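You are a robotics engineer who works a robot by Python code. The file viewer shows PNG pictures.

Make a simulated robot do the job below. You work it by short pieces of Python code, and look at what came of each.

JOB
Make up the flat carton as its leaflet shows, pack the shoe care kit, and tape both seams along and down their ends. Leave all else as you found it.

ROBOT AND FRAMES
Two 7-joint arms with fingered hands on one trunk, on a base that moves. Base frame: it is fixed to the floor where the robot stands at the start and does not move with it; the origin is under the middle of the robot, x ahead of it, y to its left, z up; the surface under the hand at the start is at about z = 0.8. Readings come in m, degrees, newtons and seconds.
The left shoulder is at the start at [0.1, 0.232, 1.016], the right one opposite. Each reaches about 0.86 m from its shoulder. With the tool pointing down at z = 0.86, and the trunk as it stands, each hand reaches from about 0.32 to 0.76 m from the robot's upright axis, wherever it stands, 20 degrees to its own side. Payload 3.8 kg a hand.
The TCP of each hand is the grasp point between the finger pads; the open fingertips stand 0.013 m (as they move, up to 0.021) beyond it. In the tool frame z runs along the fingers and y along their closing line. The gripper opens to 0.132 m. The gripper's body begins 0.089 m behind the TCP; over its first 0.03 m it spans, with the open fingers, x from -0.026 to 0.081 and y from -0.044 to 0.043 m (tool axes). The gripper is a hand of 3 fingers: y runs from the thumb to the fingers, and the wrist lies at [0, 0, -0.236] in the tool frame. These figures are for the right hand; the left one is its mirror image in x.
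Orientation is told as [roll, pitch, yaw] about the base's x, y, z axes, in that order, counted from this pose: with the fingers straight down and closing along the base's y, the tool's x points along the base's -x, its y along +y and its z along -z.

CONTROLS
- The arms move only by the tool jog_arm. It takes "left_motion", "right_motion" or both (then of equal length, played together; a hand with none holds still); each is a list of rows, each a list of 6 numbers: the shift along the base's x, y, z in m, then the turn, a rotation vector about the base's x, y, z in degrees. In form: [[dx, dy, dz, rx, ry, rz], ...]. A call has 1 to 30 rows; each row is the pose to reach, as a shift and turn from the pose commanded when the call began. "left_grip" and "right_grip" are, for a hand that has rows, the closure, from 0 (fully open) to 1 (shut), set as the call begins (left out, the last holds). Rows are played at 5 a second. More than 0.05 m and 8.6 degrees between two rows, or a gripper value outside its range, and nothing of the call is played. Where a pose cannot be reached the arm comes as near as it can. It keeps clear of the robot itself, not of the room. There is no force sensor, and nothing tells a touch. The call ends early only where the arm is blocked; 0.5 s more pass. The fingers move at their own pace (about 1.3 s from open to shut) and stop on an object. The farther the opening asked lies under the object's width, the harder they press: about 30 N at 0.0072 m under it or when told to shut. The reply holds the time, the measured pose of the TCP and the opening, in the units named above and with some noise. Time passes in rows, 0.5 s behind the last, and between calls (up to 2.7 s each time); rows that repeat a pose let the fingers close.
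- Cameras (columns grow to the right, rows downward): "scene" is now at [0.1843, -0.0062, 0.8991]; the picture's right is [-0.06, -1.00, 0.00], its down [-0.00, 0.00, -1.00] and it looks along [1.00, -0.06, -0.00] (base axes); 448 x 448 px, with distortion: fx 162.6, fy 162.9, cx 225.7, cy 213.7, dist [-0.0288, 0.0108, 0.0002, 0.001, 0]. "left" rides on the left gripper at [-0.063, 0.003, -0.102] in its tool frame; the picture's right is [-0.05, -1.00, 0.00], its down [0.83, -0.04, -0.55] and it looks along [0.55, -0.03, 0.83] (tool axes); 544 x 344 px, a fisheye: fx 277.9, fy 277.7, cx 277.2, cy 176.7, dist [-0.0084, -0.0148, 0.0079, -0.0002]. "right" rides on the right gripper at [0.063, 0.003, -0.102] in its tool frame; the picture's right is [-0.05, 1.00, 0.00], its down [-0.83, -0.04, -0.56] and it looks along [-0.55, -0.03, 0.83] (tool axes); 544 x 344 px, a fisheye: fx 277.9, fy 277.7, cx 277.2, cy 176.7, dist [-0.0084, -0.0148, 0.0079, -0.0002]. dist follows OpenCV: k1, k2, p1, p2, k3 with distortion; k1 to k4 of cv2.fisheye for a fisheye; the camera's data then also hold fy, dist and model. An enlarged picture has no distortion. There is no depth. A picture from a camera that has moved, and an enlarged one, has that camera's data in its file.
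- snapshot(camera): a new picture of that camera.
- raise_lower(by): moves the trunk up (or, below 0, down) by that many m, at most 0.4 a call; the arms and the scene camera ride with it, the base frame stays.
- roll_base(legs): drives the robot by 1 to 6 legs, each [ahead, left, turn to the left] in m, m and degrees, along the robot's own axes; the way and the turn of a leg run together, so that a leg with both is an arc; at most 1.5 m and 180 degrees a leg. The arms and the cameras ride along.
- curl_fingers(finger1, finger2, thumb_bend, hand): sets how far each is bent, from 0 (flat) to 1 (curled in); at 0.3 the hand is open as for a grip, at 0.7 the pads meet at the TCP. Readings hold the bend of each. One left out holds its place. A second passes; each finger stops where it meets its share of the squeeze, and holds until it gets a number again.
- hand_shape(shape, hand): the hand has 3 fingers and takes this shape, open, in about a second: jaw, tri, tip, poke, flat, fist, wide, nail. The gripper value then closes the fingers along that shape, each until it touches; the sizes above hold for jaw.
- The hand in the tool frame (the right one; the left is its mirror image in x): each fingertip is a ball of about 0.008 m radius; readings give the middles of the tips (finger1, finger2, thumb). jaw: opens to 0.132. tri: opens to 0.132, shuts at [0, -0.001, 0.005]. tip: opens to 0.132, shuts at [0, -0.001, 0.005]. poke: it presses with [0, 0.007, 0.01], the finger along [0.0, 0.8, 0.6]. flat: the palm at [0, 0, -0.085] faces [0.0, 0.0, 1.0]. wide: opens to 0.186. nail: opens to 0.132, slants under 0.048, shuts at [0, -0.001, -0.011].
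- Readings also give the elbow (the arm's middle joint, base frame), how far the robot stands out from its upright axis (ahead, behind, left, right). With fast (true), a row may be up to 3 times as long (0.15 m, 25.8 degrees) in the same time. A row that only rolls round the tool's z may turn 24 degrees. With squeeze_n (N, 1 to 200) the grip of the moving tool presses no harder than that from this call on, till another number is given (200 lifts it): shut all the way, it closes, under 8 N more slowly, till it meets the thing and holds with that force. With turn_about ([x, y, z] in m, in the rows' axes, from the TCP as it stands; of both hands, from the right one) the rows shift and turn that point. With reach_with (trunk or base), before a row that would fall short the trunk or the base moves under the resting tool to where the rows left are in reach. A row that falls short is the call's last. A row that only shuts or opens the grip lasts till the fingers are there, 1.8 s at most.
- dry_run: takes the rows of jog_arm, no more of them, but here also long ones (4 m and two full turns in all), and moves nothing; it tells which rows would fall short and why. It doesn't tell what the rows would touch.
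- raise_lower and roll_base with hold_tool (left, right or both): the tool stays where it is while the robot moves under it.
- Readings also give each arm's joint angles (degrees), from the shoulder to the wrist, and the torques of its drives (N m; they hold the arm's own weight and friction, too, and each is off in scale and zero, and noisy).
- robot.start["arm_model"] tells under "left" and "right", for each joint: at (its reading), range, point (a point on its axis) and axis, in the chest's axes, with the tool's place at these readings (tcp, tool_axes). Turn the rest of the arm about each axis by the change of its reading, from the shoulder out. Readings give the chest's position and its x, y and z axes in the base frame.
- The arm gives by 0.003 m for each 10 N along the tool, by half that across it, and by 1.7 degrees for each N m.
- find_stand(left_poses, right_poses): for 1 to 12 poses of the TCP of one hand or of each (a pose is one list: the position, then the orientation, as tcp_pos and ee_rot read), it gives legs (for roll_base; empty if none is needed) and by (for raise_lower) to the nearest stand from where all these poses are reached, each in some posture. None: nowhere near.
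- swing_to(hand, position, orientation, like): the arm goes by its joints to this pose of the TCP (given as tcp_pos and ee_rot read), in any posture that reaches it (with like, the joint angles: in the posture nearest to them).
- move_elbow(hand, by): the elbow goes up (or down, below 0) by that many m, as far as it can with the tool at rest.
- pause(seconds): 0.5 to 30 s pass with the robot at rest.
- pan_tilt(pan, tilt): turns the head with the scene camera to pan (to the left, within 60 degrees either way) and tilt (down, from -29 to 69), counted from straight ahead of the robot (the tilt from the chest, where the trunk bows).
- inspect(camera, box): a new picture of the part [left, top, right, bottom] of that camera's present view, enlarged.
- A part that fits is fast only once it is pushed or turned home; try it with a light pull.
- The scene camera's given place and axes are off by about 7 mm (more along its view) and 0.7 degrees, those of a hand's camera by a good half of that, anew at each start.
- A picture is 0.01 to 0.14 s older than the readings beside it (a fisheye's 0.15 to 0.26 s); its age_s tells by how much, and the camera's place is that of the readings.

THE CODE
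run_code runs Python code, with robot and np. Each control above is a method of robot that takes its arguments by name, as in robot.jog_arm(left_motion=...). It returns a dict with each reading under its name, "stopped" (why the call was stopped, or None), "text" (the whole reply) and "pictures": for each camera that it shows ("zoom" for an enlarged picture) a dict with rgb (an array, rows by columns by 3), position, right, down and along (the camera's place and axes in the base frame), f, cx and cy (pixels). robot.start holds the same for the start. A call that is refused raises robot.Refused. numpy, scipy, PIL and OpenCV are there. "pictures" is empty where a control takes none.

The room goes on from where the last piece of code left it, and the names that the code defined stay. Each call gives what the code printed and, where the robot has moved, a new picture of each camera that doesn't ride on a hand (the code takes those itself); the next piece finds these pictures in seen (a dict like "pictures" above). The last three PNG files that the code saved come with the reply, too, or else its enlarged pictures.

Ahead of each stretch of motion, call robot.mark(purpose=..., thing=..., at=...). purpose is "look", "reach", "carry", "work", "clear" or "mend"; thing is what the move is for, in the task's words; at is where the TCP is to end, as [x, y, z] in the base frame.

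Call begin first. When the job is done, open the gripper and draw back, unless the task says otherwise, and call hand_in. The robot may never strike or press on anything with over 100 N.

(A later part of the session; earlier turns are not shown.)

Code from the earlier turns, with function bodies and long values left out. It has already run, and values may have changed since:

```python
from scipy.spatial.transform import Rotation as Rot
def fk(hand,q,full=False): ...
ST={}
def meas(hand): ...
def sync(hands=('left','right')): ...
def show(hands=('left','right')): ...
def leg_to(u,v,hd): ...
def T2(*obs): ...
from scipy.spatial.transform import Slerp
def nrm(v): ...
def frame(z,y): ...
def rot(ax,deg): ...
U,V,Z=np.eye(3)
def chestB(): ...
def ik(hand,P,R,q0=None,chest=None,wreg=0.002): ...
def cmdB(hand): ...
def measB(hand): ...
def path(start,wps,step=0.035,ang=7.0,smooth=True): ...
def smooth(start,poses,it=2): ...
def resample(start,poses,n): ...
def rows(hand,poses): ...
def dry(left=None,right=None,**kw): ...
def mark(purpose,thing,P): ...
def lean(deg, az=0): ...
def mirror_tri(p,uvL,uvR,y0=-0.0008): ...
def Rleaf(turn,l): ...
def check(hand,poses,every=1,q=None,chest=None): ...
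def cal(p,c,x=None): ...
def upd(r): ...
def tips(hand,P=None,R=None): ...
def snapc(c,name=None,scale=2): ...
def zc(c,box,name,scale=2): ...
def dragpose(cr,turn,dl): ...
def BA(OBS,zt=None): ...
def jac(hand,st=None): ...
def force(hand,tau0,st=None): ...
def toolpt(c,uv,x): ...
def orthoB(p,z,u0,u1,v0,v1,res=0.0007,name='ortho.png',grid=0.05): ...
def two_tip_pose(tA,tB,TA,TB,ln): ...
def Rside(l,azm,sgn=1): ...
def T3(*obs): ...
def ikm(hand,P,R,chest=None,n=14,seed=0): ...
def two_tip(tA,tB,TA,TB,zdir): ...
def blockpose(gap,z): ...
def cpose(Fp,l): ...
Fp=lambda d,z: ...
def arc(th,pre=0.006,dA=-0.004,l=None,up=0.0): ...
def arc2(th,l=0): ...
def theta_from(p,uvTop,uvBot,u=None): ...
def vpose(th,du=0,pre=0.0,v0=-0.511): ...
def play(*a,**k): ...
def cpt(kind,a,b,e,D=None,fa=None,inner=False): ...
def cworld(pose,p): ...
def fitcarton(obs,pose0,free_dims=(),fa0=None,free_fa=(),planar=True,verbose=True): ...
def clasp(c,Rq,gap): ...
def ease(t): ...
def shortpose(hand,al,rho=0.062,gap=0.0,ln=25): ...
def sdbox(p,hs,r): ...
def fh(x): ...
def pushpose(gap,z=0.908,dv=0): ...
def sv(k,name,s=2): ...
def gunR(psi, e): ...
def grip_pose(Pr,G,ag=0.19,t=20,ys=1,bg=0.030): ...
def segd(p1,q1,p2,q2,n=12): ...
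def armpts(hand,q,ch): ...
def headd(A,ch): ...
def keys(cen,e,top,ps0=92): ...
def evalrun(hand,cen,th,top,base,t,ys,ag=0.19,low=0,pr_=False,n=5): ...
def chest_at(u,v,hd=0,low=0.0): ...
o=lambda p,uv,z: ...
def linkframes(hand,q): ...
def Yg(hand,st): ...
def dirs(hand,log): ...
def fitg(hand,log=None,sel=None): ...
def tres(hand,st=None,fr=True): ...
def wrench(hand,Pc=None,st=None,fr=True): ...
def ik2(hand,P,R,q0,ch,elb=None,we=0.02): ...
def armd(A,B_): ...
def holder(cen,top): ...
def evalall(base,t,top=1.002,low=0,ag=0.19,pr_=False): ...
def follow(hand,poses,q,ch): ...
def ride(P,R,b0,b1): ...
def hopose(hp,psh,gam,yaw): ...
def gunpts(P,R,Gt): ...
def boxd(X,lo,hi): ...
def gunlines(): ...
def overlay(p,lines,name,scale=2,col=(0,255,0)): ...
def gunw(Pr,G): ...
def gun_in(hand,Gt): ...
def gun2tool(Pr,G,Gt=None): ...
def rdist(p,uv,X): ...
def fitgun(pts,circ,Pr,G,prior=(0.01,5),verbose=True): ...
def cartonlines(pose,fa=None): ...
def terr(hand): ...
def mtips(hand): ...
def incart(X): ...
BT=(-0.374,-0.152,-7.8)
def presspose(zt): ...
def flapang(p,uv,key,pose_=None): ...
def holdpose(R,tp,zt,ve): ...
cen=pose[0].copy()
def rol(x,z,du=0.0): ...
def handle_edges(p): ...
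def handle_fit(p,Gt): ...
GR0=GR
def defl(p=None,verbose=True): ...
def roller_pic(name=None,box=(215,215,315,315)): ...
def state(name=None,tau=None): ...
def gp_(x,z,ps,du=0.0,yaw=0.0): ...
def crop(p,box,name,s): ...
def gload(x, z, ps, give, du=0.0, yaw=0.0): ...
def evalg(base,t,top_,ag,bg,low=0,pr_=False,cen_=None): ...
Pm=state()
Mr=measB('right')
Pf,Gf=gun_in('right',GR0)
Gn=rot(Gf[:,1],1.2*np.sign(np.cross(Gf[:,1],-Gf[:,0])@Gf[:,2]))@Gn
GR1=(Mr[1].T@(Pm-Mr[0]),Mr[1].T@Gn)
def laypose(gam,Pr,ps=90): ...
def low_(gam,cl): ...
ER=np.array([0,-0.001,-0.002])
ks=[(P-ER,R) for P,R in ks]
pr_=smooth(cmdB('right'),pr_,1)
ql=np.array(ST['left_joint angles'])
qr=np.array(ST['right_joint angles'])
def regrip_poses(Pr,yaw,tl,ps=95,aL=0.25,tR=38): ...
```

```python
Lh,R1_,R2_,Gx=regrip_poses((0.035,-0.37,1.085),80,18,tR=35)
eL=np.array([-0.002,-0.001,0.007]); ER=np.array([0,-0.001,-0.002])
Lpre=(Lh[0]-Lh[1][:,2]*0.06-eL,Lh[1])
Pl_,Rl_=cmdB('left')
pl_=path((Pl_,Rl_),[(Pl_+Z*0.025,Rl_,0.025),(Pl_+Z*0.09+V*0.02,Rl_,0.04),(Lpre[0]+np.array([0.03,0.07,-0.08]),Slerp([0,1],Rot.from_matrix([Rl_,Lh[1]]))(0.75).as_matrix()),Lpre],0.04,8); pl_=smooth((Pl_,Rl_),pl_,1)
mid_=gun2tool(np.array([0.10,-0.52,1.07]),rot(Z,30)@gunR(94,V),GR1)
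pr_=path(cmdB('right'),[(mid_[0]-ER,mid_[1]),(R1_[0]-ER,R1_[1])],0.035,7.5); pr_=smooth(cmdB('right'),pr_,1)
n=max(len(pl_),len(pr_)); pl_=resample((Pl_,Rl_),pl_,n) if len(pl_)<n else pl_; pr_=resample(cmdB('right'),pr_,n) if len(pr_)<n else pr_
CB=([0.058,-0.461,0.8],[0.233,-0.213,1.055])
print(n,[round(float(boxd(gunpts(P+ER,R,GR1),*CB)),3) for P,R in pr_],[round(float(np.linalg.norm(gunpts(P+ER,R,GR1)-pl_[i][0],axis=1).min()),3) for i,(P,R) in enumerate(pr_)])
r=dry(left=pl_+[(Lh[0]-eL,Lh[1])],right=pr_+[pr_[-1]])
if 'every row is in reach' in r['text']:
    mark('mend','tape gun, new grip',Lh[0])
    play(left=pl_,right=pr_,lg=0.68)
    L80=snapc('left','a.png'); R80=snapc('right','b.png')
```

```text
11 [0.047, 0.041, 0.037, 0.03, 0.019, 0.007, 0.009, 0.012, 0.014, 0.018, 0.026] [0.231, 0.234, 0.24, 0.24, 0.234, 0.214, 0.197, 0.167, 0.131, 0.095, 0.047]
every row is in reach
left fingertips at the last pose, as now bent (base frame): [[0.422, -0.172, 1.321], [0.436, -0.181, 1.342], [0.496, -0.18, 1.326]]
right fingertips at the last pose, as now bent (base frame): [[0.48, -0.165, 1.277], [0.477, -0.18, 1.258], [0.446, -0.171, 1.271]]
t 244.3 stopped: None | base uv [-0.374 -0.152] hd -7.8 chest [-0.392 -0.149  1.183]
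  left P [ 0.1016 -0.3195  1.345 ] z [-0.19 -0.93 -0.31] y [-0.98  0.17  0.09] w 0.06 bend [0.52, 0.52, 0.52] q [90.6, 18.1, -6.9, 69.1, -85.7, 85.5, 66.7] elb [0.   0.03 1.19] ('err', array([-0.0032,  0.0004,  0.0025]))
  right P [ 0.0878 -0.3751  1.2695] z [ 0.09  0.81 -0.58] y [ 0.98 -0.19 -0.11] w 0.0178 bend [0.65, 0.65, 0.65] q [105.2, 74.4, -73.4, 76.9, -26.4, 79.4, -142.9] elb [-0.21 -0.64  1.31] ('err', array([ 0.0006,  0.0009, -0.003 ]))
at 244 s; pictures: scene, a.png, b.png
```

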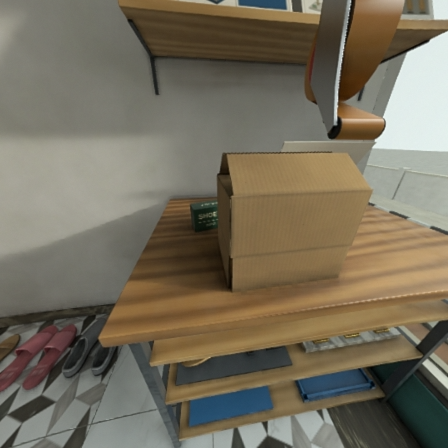

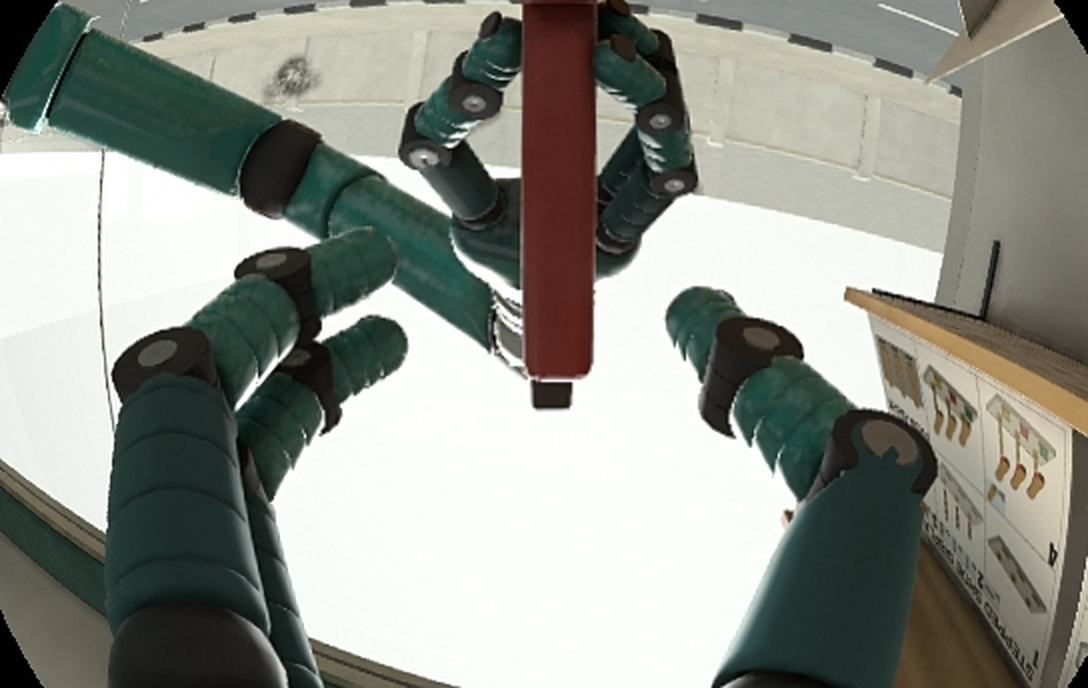

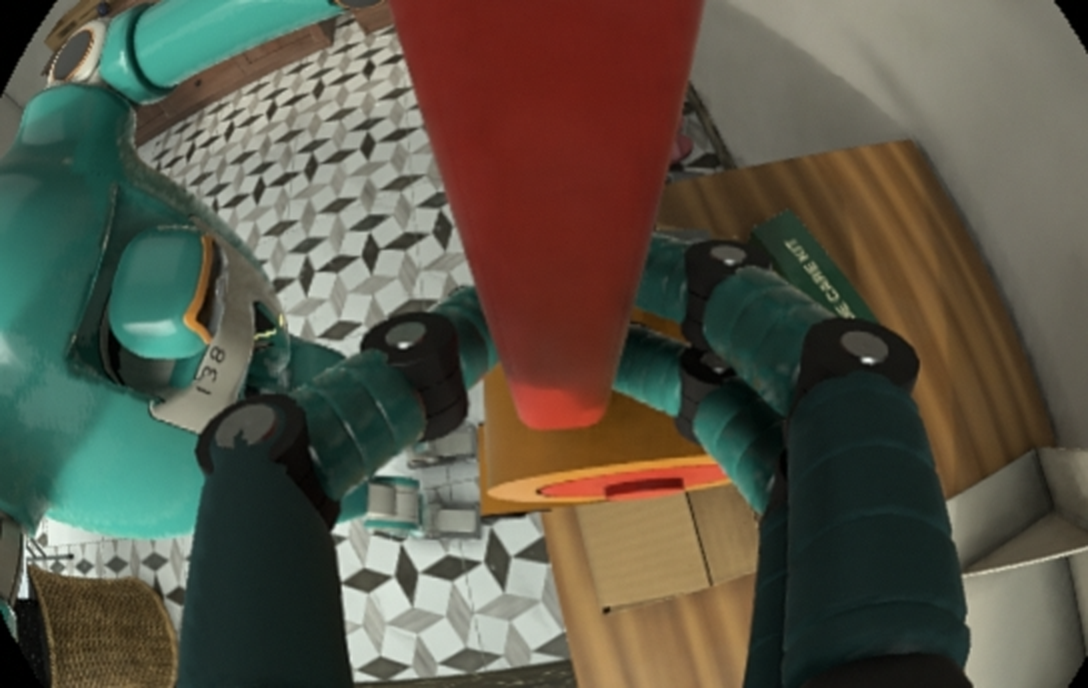

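```python
import inspect as _i
print('Lh',Lh,'R2_',R2_)
print(cmdB('left'),measB('left'),cmdB('right'),measB('right'))
print(GR1)
pl=snapc('left','l.png'); pr=snapc('right','r.png'); ps_=snapc('scene','s.png')
```

```text
Lh (array([ 0.09131597, -0.37688374,  1.33099822]), array([[ 0.02797051, -0.98106026, -0.19167267],
       [-0.31871604,  0.17298739, -0.93193103],
       [ 0.94743746,  0.08715574, -0.30784109]])) R2_ (array([ 0.10444388, -0.38630654,  1.18768347]), array([[ 0.16990968,  0.98106026,  0.09301325],
       [ 0.55246512, -0.17298739,  0.81538804],
       [ 0.81603492, -0.08715574, -0.5713938 ]]))
(array([ 0.10481633, -0.31996788,  1.34246869]), array([[ 0.02797051, -0.98106026, -0.19167267],
       [-0.31871604,  0.17298739, -0.93193103],
       [ 0.94743746,  0.08715574, -0.30784109]])) (array([ 0.10159004, -0.31954579,  1.345     ]), array([[ 0.02584536, -0.98148377, -0.18979364],
       [-0.32122764,  0.17163414, -0.9313187 ],
       [ 0.94664926,  0.08503723, -0.31084377]])) (array([ 0.08719305, -0.37605535,  1.27250092]), array([[ 0.19335698,  0.97706821,  0.08916721],
       [ 0.55020543, -0.18323044,  0.81467821],
       [ 0.81233433, -0.10846344, -0.57301712]])) (array([ 0.0878157 , -0.37513471,  1.2695    ]), array([[ 0.19283831,  0.97695118,  0.09154117],
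       [ 0.5537562 , -0.18536956,  0.81178335],
       [ 0.81004164, -0.10585144, -0.57673912]]))
(array([-0.15689876, -0.03216886,  0.10738913]), array([[ 0.81751225,  0.02371665, -0.57542266],
       [-0.02141424,  0.99971256,  0.01078065],
       [-0.57551294, -0.00350893, -0.81778514]]))
at 244 s; pictures: l.png, r.png, s.png
```

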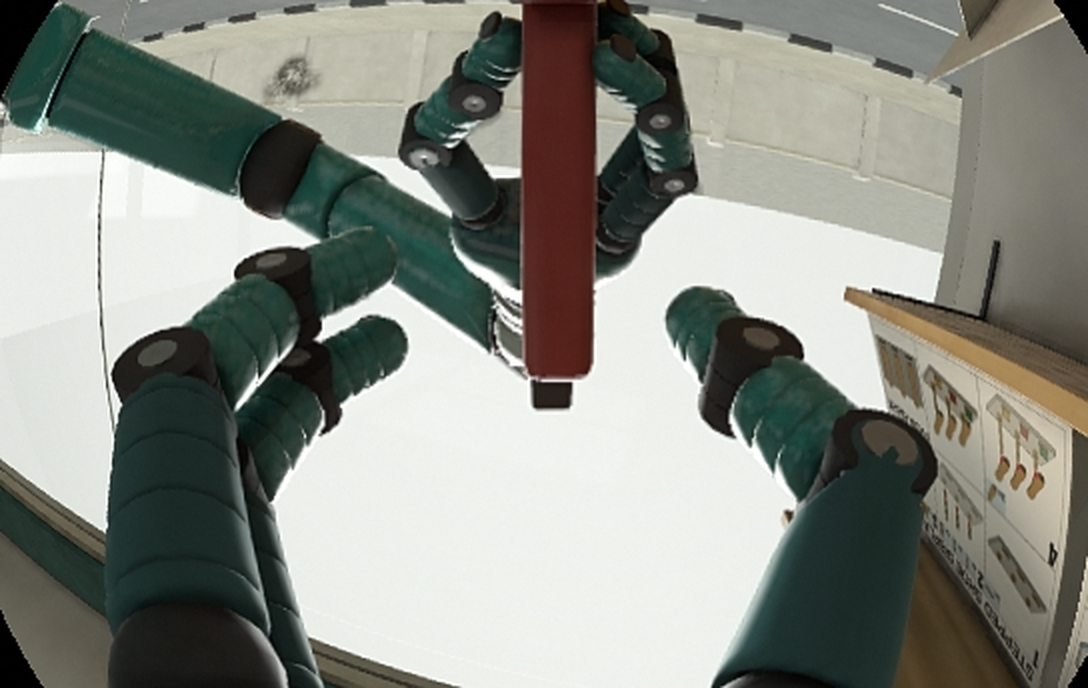

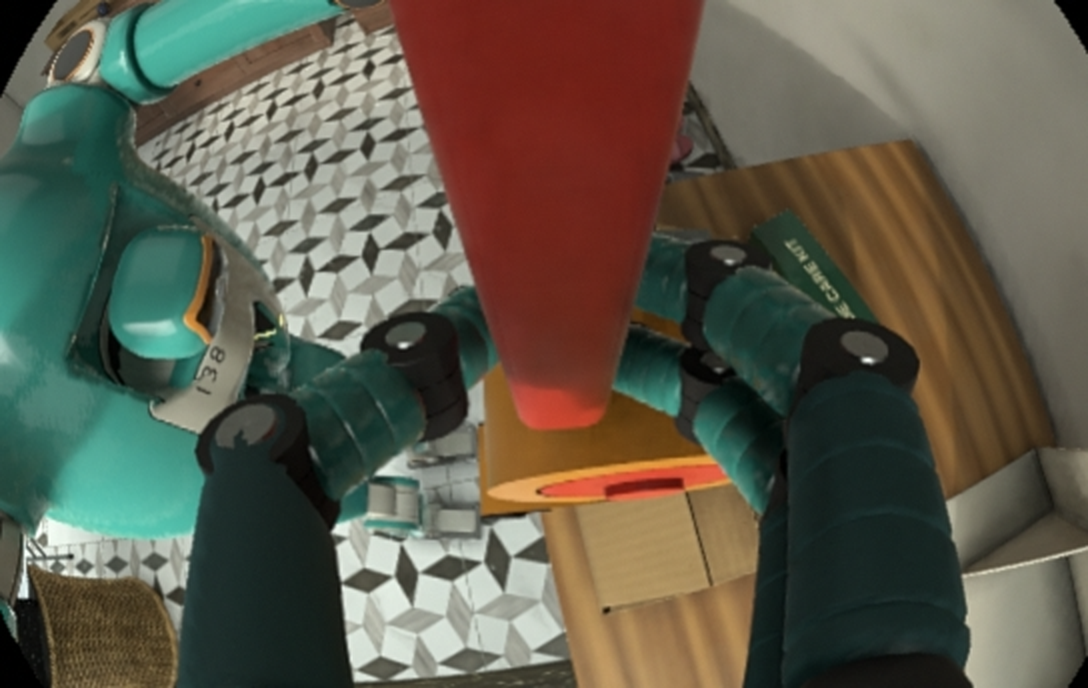

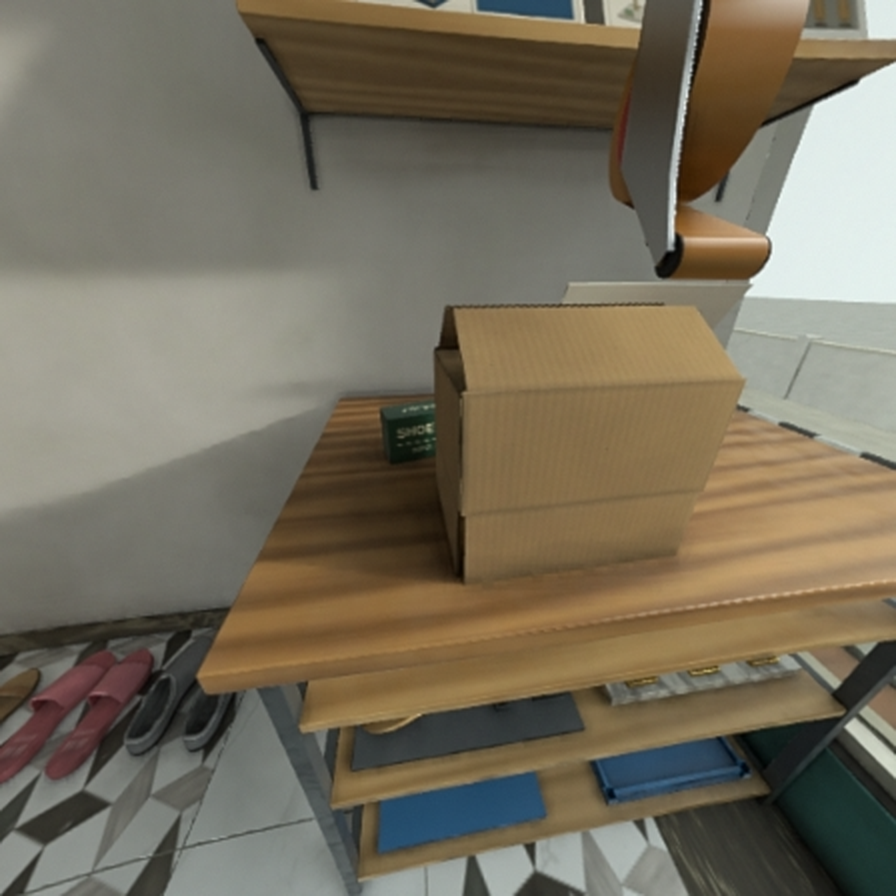

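```python
LhC=(Lh[0]+np.array([0.005,0.001,-0.003]),Lh[1])
mark('reach','tape gun',LhC[0])
ps=path(cmdB('left'),[(LhC[0],LhC[1],0.02)])
r=play(left=ps)
pl=snapc('left','l.png'); pr=snapc('right','r.png')
print(wrench('left')[0],wrench('right')[0])
```

```text
t 245.4 stopped: None | base uv [-0.374 -0.152] hd -7.8 chest [-0.392 -0.149  1.183]
  left P [ 0.0924 -0.3747  1.3341] z [-0.19 -0.93 -0.31] y [-0.98  0.17  0.09] w 0.06 bend [0.52, 0.52, 0.52] q [92.5, 13.4, -10.6, 65.9, -88.3, 80.5, 65.8] elb [-0.   -0.    1.19] ('err', array([-0.0039,  0.0012,  0.0061]))
[ 0.1  1.  -0.1] [-1.2 -1.6 -2.1]
at 245 s; pictures: scene, l.png, r.png
```

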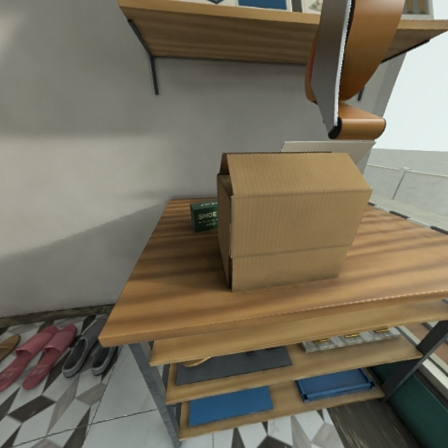

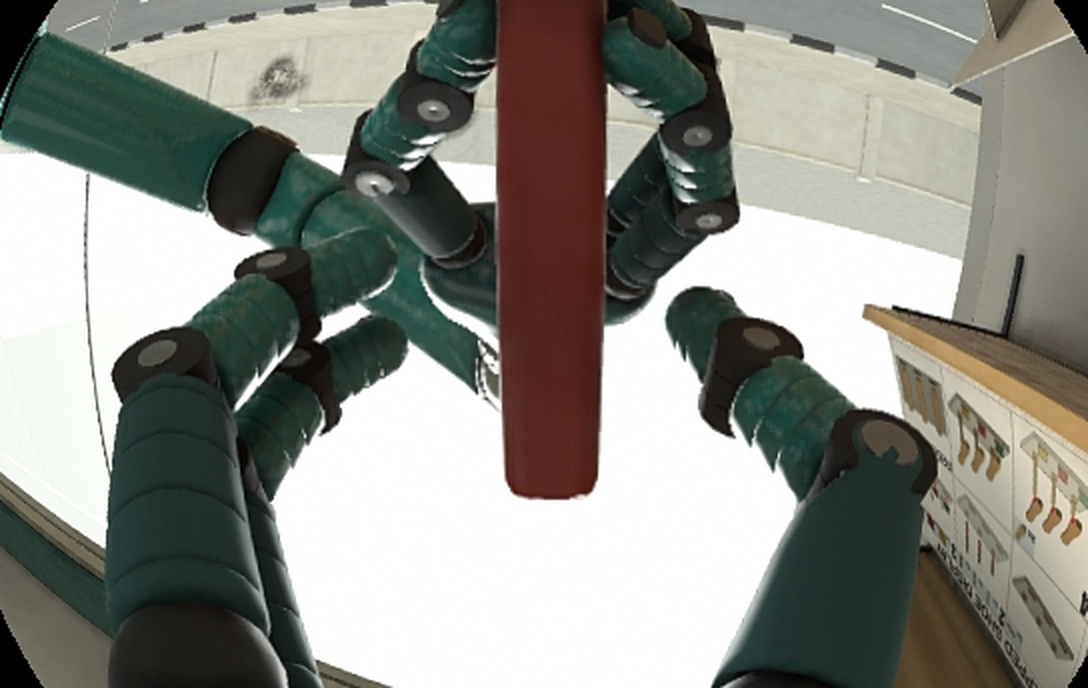

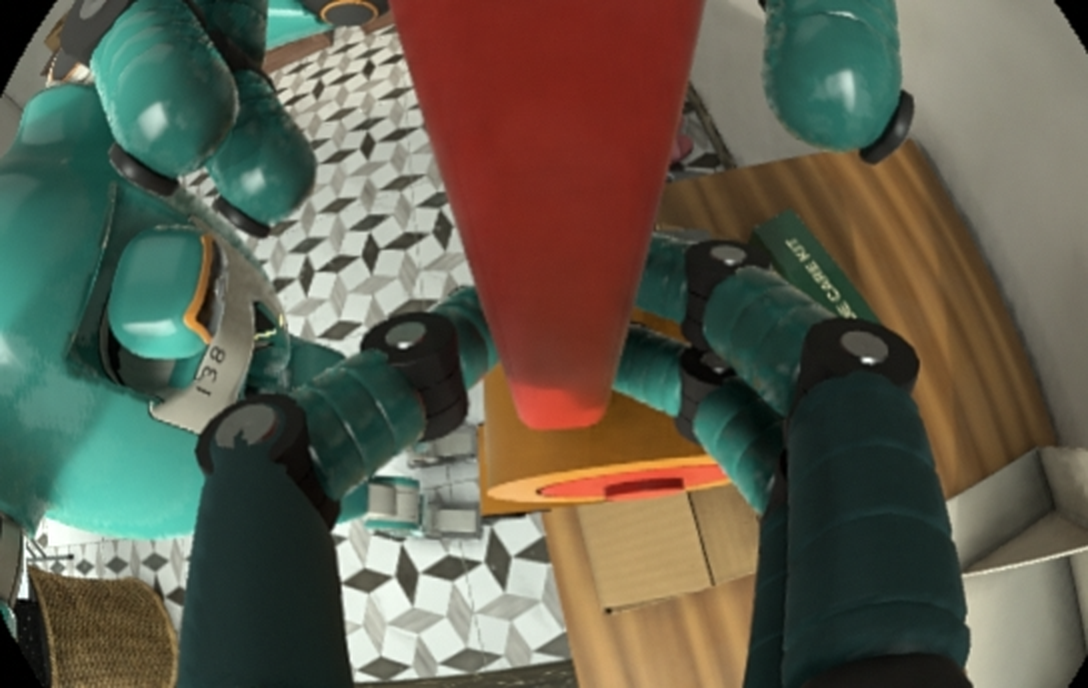

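```python
Pr,G=gun_in('right',GR1)
print('tips in gun frame',((mtips('left')-Pr)@G).round(4))
def tipl(hand):
    L=[]
    for t in mtips(hand):
        for ax in range(3):
            th=np.linspace(0,2*np.pi,13); d=np.zeros((13,3)); d[:,ax]=np.cos(th); d[:,(ax+1)%3]=np.sin(th); L.append(t+0.008*d)
    return L
overlay(pl,gunw(Pr,G)+tipl('right'),'ol.png'); overlay(pr,gunw(Pr,G)+tipl('left'),'or.png')
```

```text
tips in gun frame [[ 0.2416 -0.003  -0.0022]
 [ 0.2631 -0.0026  0.0049]
 [ 0.2533  0.0738  0.0005]]
at 245 s; pictures: ol.png, or.png
```

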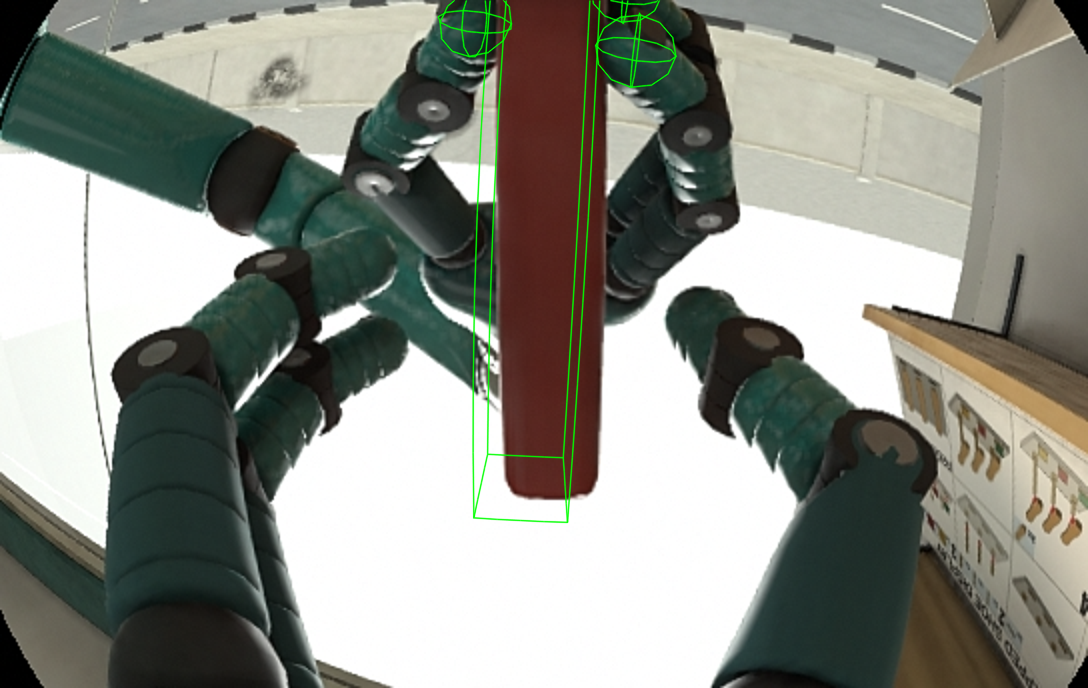

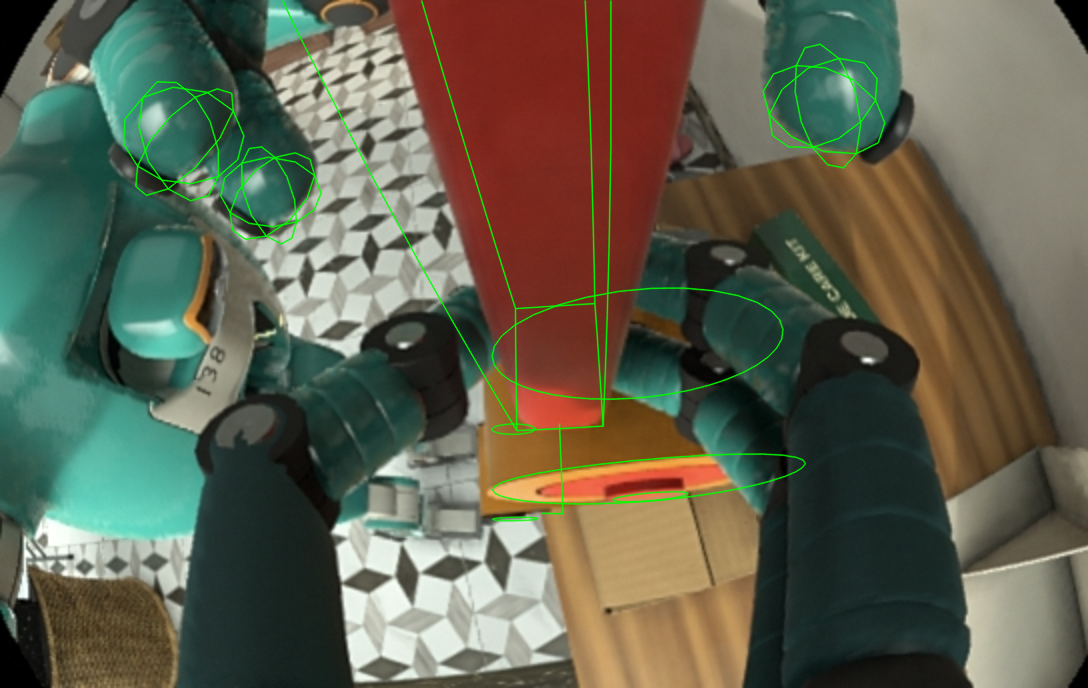

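```python
P_,R_=cmdB('left'); Pn_=P_+G[:,1]*0.0035
mark('reach','tape gun',Pn_)
r=play(left=[(Pn_,R_)]*4,lg=1.0)
pl=snapc('left','l.png'); pr=snapc('right','r.png')
print(wrench('left')[0],wrench('right')[0]); print('tips in gun frame',((mtips('left')-Pr)@G).round(4))
```

```text
t 246.6 stopped: None | base uv [-0.374 -0.152] hd -7.8 chest [-0.392 -0.149  1.183]
  left P [ 0.0976 -0.3757  1.3338] z [-0.19 -0.93 -0.31] y [-0.98  0.17  0.09] w 0.034 bend [0.6, 0.61, 0.6] q [92.9, 13.2, -10.6, 64.6, -88.2, 80.4, 64.9] elb [-0.   -0.    1.19] ('err', array([-0.0021,  0.0008,  0.0061]))
[ 0.6  0.  -0.2] [-1.  -1.3 -2.5]
tips in gun frame [[ 0.2409  0.0157 -0.0023]
 [ 0.264   0.0178  0.0055]
 [ 0.2524  0.0657  0.0007]]
at 247 s; pictures: scene, l.png, r.png
```

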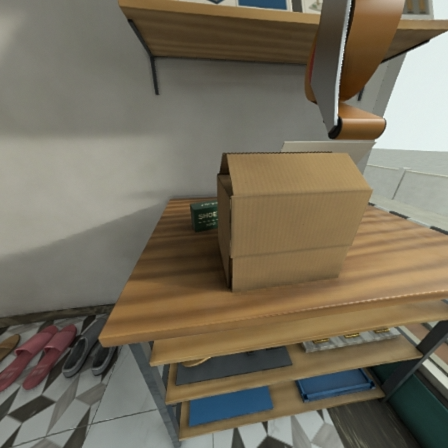

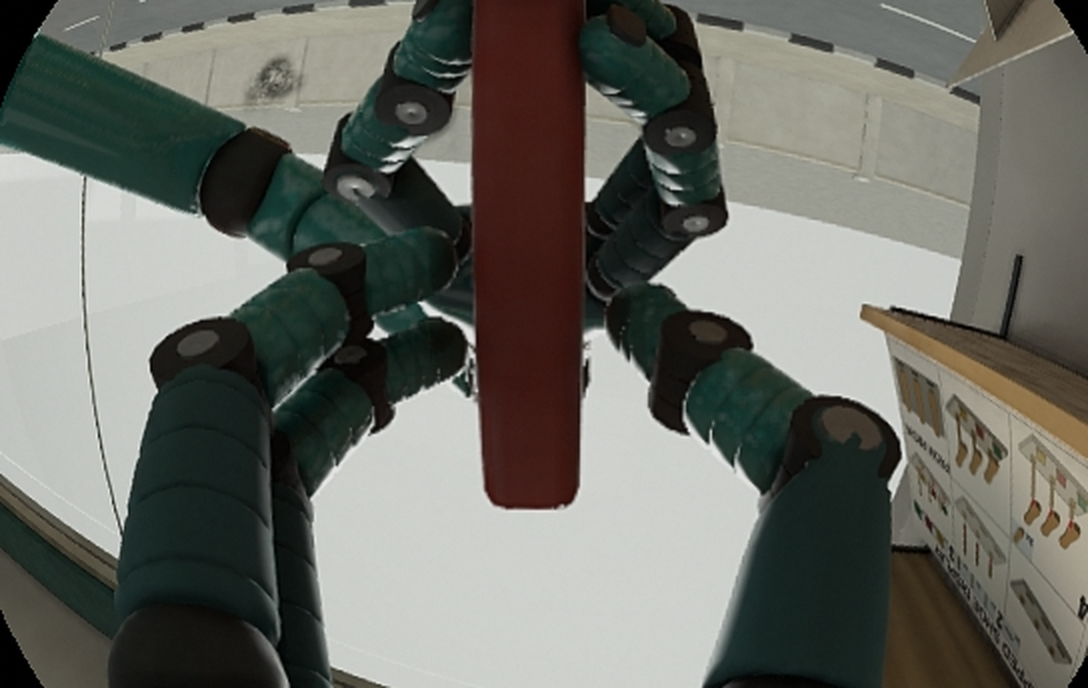

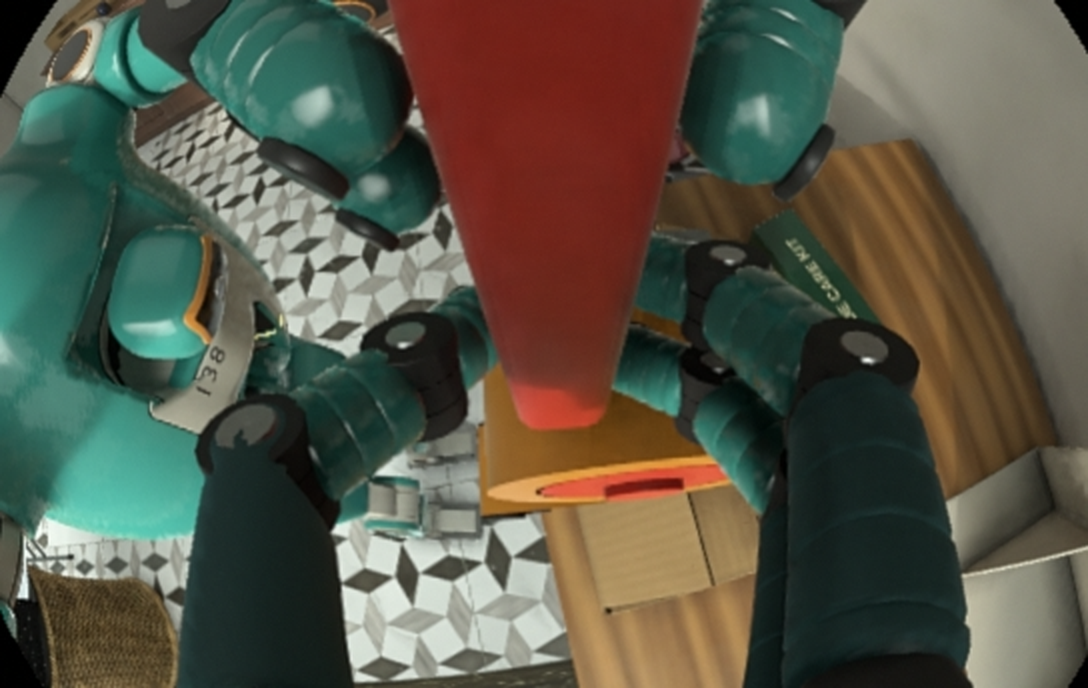

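```python
P_,R_=cmdB('left')
r=play(left=[(P_,R_)],lg=1.0,squeeze_n=200)
print(r['text'][:1500])
pl=snapc('left','l.png'); pr=snapc('right','r.png')
print(wrench('left')[0],wrench('right')[0]); print('tips in gun frame',((mtips('left')-Pr)@G).round(4))
```

```text
t 248.2 stopped: None | base uv [-0.374 -0.152] hd -7.8 chest [-0.392 -0.149  1.183]
  left P [ 0.0978 -0.3759  1.3339] z [-0.19 -0.93 -0.31] y [-0.98  0.17  0.09] w 0.0194 bend [0.65, 0.66, 0.64] q [92.9, 13.2, -10.6, 64.4, -88.2, 80.4, 64.9] elb [-0.   -0.01  1.19] ('err', array([-0.002 ,  0.0006,  0.0062]))
time_s: 248.2
left_tcp_pos: [0.4734, -0.1732, 1.3339]
left_ee_rot: [15.6, 71.2, 102.2]
left_gripper_width: 0.0194
left_shape: wide
left_bend: [0.65, 0.66, 0.64]
left_fingertips: [[-0.0116, 0.018, 0.0047], [0.0119, 0.0152, 0.0047], [0.0002, -0.0174, 0.0027]]
left_joint angles: [92.9, 13.2, -10.6, 64.4, -88.2, 80.4, 64.9]
left_joint torques: [27.15, 6.43, 4.15, 2.5, 0.41, -1.28, -0.12]
left_elbow: [0.3274, 0.1813, 1.1935]
right_tcp_pos: [0.4637, -0.1737, 1.2694]
right_ee_rot: [-10.4, 54.1, -101.8]
right_gripper_width: 0.0178
right_shape: jaw
right_bend: [0.65, 0.65, 0.65]
right_fingertips: [[0.0111, 0.0169, 0.0051], [-0.0119, 0.0167, 0.0048], [0.0005, -0.016, 0.0031]]
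right_joint angles: [105.2, 74.4, -73.4, 76.8, -26.4, 79.5, -143.0]
right_joint torques: [20.98, 3.31, 6.69, -2.29, 1.06, -0.54, -0.09]
right_elbow: [0.2031, -0.4725, 1.3135]
left joints allow a turn about the tool's z of: [230.0, -100.0]
trunk travel left (down, up): [-0.482, 0.0]
robot x, y, heading: [-0.0234, -0.012, -0.4]
stands out: [0.563, 0.28, 0.309, 0.53]
chest position: [-0.0411, -0.011, 1.1831]
chest axes: [[0.9925, -0.0062, -0.1217], [0.0063, 1.0, 0.0001], [0.1217, -0.0008, 0.9926]]
head pan, tilt: [-0.1, 25.1]
[-0.2  0.3 -1.4] [ 0.2 -0.8 -2.1]
tips in gun frame [[ 0.2419  0.0226 -0.0024]
 [ 0.2642  0.0255  0.005 ]
 [ 0.2537  0.058  -0.0006]]
at 248 s; pictures: scene, l.png, r.png
```

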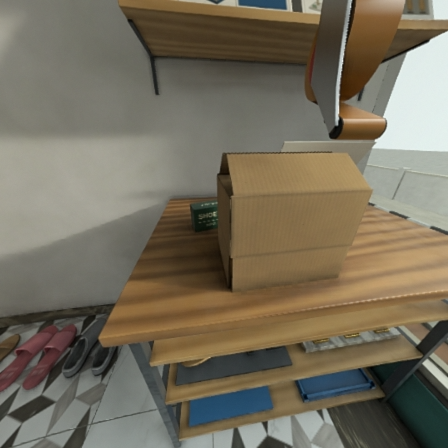

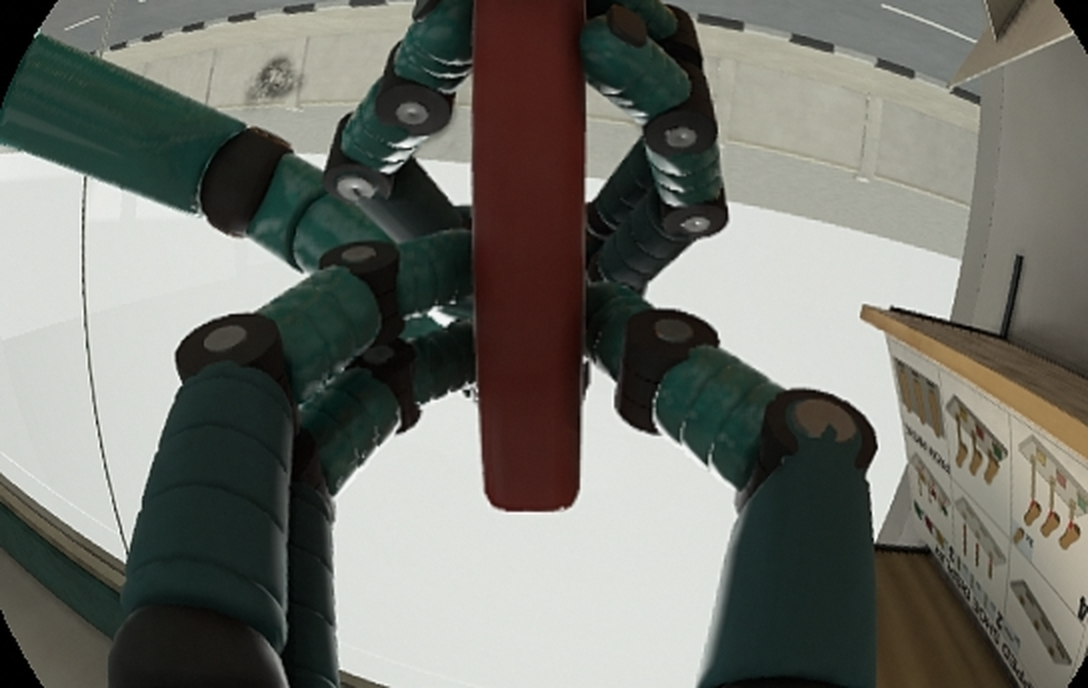

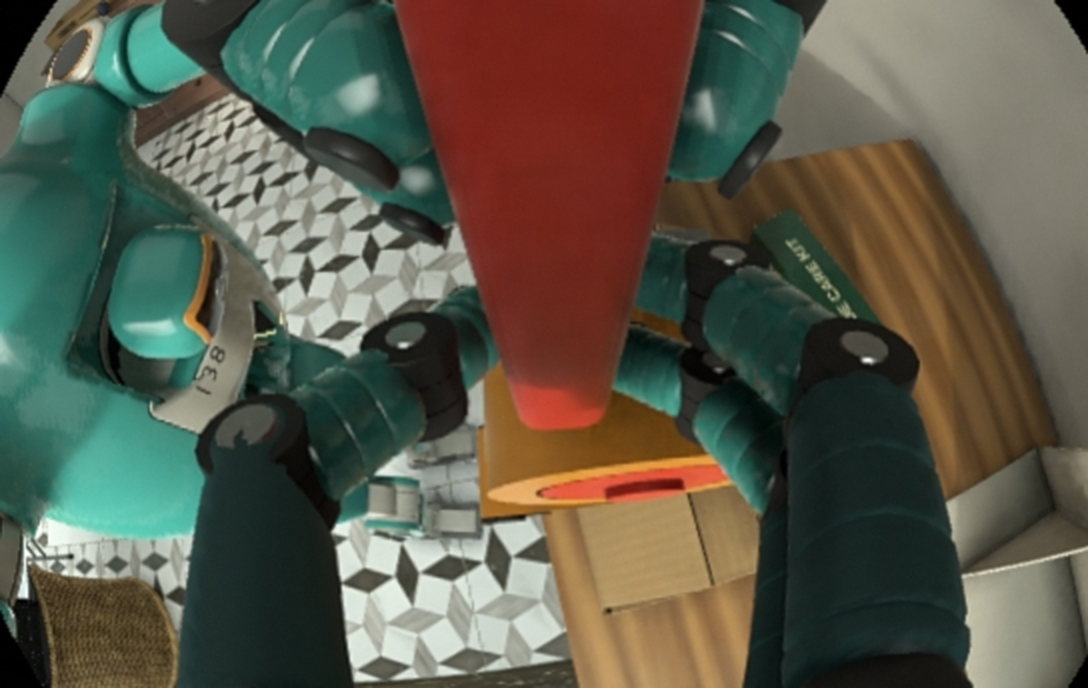

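```python
Pr,G=gun_in('right',GR1)
P_,R_=cmdB('right')
mark('reach','tape gun',R2_[0])
r=play(right=[(P_,R_)],rg=0.0)
Pm_=P_+G[:,1]*0.025-G[:,0]*0.006+G[:,2]*0.003
r=play(right=path(cmdB('right'),[(Pm_,R2_[1],0.015)]))
pl=snapc('left','l.png'); pr=snapc('right','r.png'); ps_=snapc('scene','s.png')
print(wrench('left')[0],wrench('right')[0]); print('tips in gun frame',((mtips('right')-Pr)@G).round(4))
overlay(pl,gunw(Pr,G),'l.png'); overlay(pr,gunw(Pr,G),'r.png'); overlay(ps_,gunw(Pr,G),'s.png')
```

```text
t 250.2 stopped: None | base uv [-0.374 -0.152] hd -7.8 chest [-0.392 -0.149  1.183]
  right P [ 0.0868 -0.3773  1.2701] z [ 0.09  0.81 -0.58] y [ 0.98 -0.18 -0.1 ] w 0.1309 bend [0.3, 0.3, 0.31] q [105.2, 74.4, -73.3, 76.8, -26.4, 79.4, -143.0] elb [-0.21 -0.64  1.31] ('err', array([-0.0004, -0.0013, -0.0024]))
t 251.1 stopped: None | base uv [-0.374 -0.152] hd -7.8 chest [-0.392 -0.149  1.183]
  right P [ 0.1111 -0.3832  1.2626] z [ 0.09  0.81 -0.57] y [ 0.98 -0.17 -0.09] w 0.1309 bend [0.3, 0.3, 0.31] q [104.1, 70.5, -73.0, 70.0, -27.4, 81.9, -146.9] elb [-0.19 -0.63  1.3 ] ('err', array([ 0.0004,  0.0001, -0.0018]))
[ 0.3  0.4 -5.6] [-1.  -2.   2.2]
tips in gun frame [[ 0.1912  0.1347 -0.0098]
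 [ 0.1714  0.135   0.0046]
 [ 0.1827 -0.0159 -0.0012]]
at 251 s; pictures: scene, l.png, r.png, s.png
```

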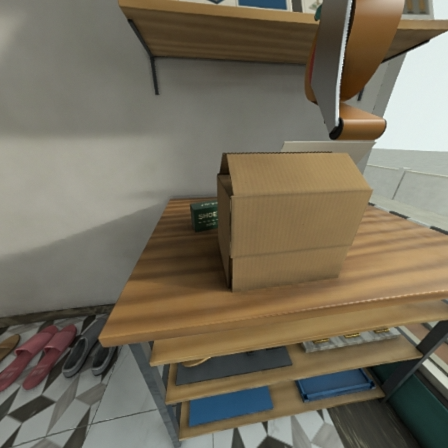

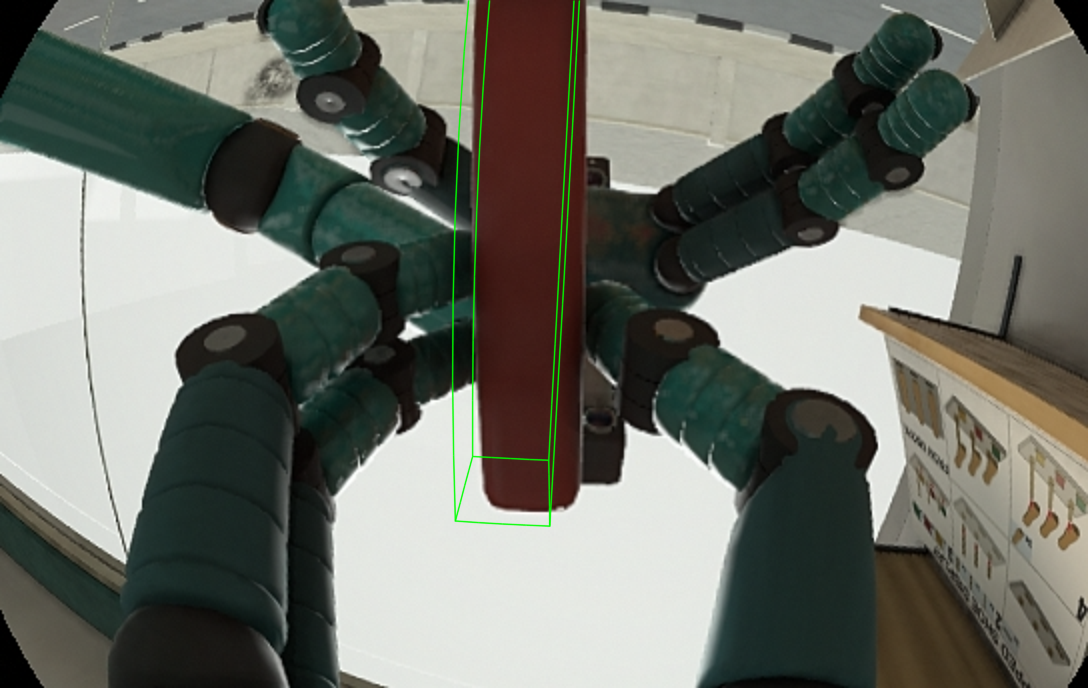

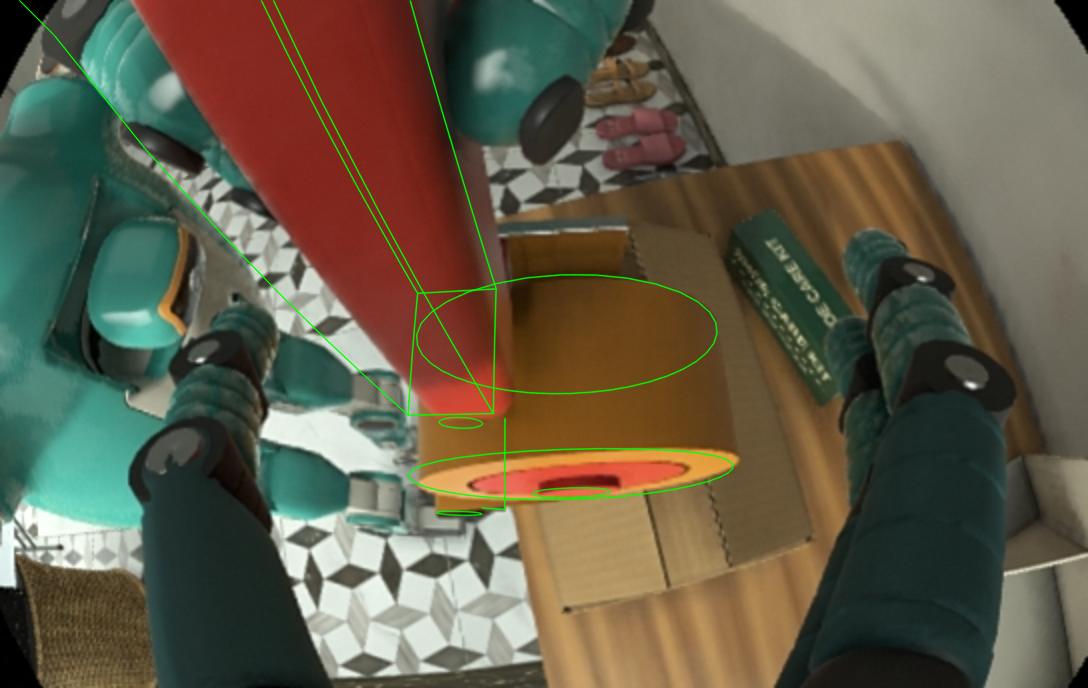

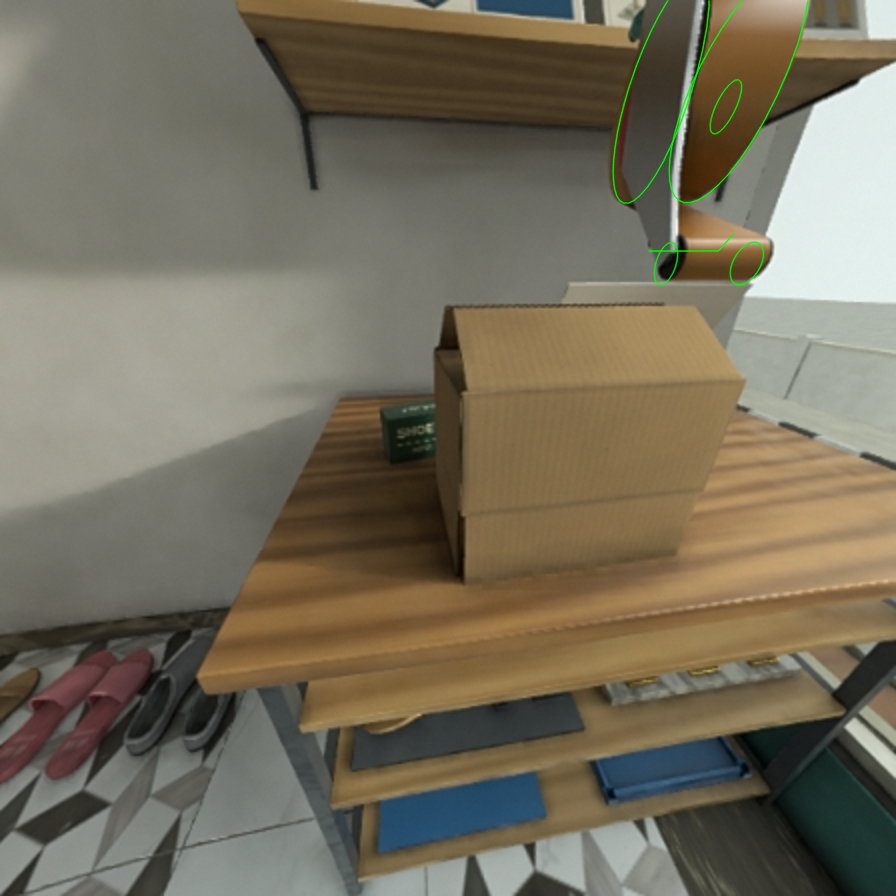

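```python
Gc=rot(np.cross(G[:,0],G[:,1]),1.2)@G; Prc=Pr.copy()
print(((Prc+Gc@np.array([0.296,0.035,0])-Pr)@G).round(4),((Prc+Gc@np.array([0.1055,0.062,0])-Pr)@G).round(4))
R2n=grip_pose(Prc+Gc[:,2]*0.004,Gc,0.1085,35,1,0.062)
tgt=(R2n[0]-np.array([0.0004,0,-0.002]),R2n[1])
ps=path(cmdB('right'),[(tgt[0],tgt[1],0.02)])
dry(right=ps)
mark('reach','tape gun',tgt[0])
r=play(right=ps,rg=0.0)
pr=snapc('right','r.png'); ps_=snapc('scene','s.png')
print(wrench('left')[0],wrench('right')[0]); print('tips in gun frame',((mtips('right')-Prc)@Gc).round(4))
overlay(pr,gunw(Prc,Gc),'r.png'); overlay(ps_,gunw(Prc,Gc),'s.png')
```

```text
[0.2952 0.0412 0.    ] [ 0.1042  0.0642 -0.    ]
every row is in reach
right fingertips at the last pose, as now bent (base frame): [[0.559, -0.174, 1.186], [0.556, -0.188, 1.166], [0.408, -0.175, 1.192]]
t 252.3 stopped: None | base uv [-0.374 -0.152] hd -7.8 chest [-0.391 -0.149  1.183]
  right P [ 0.1089 -0.385   1.1852] z [ 0.08  0.81 -0.58] y [ 0.98 -0.17 -0.1 ] w 0.1309 bend [0.3, 0.3, 0.31] q [97.2, 73.2, -76.0, 77.8, -26.5, 74.4, -152.6] elb [-0.2  -0.65  1.28] ('err', array([ 0.0017,  0.0002, -0.0019]))
[ 0.4  0.1 -5.6] [-0.7 -1.6  1.7]
tips in gun frame [[ 0.1155  0.1372 -0.0077]
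 [ 0.0958  0.1375  0.0068]
 [ 0.1064 -0.0134  0.0003]]
at 252 s; pictures: scene, r.png, s.png
```

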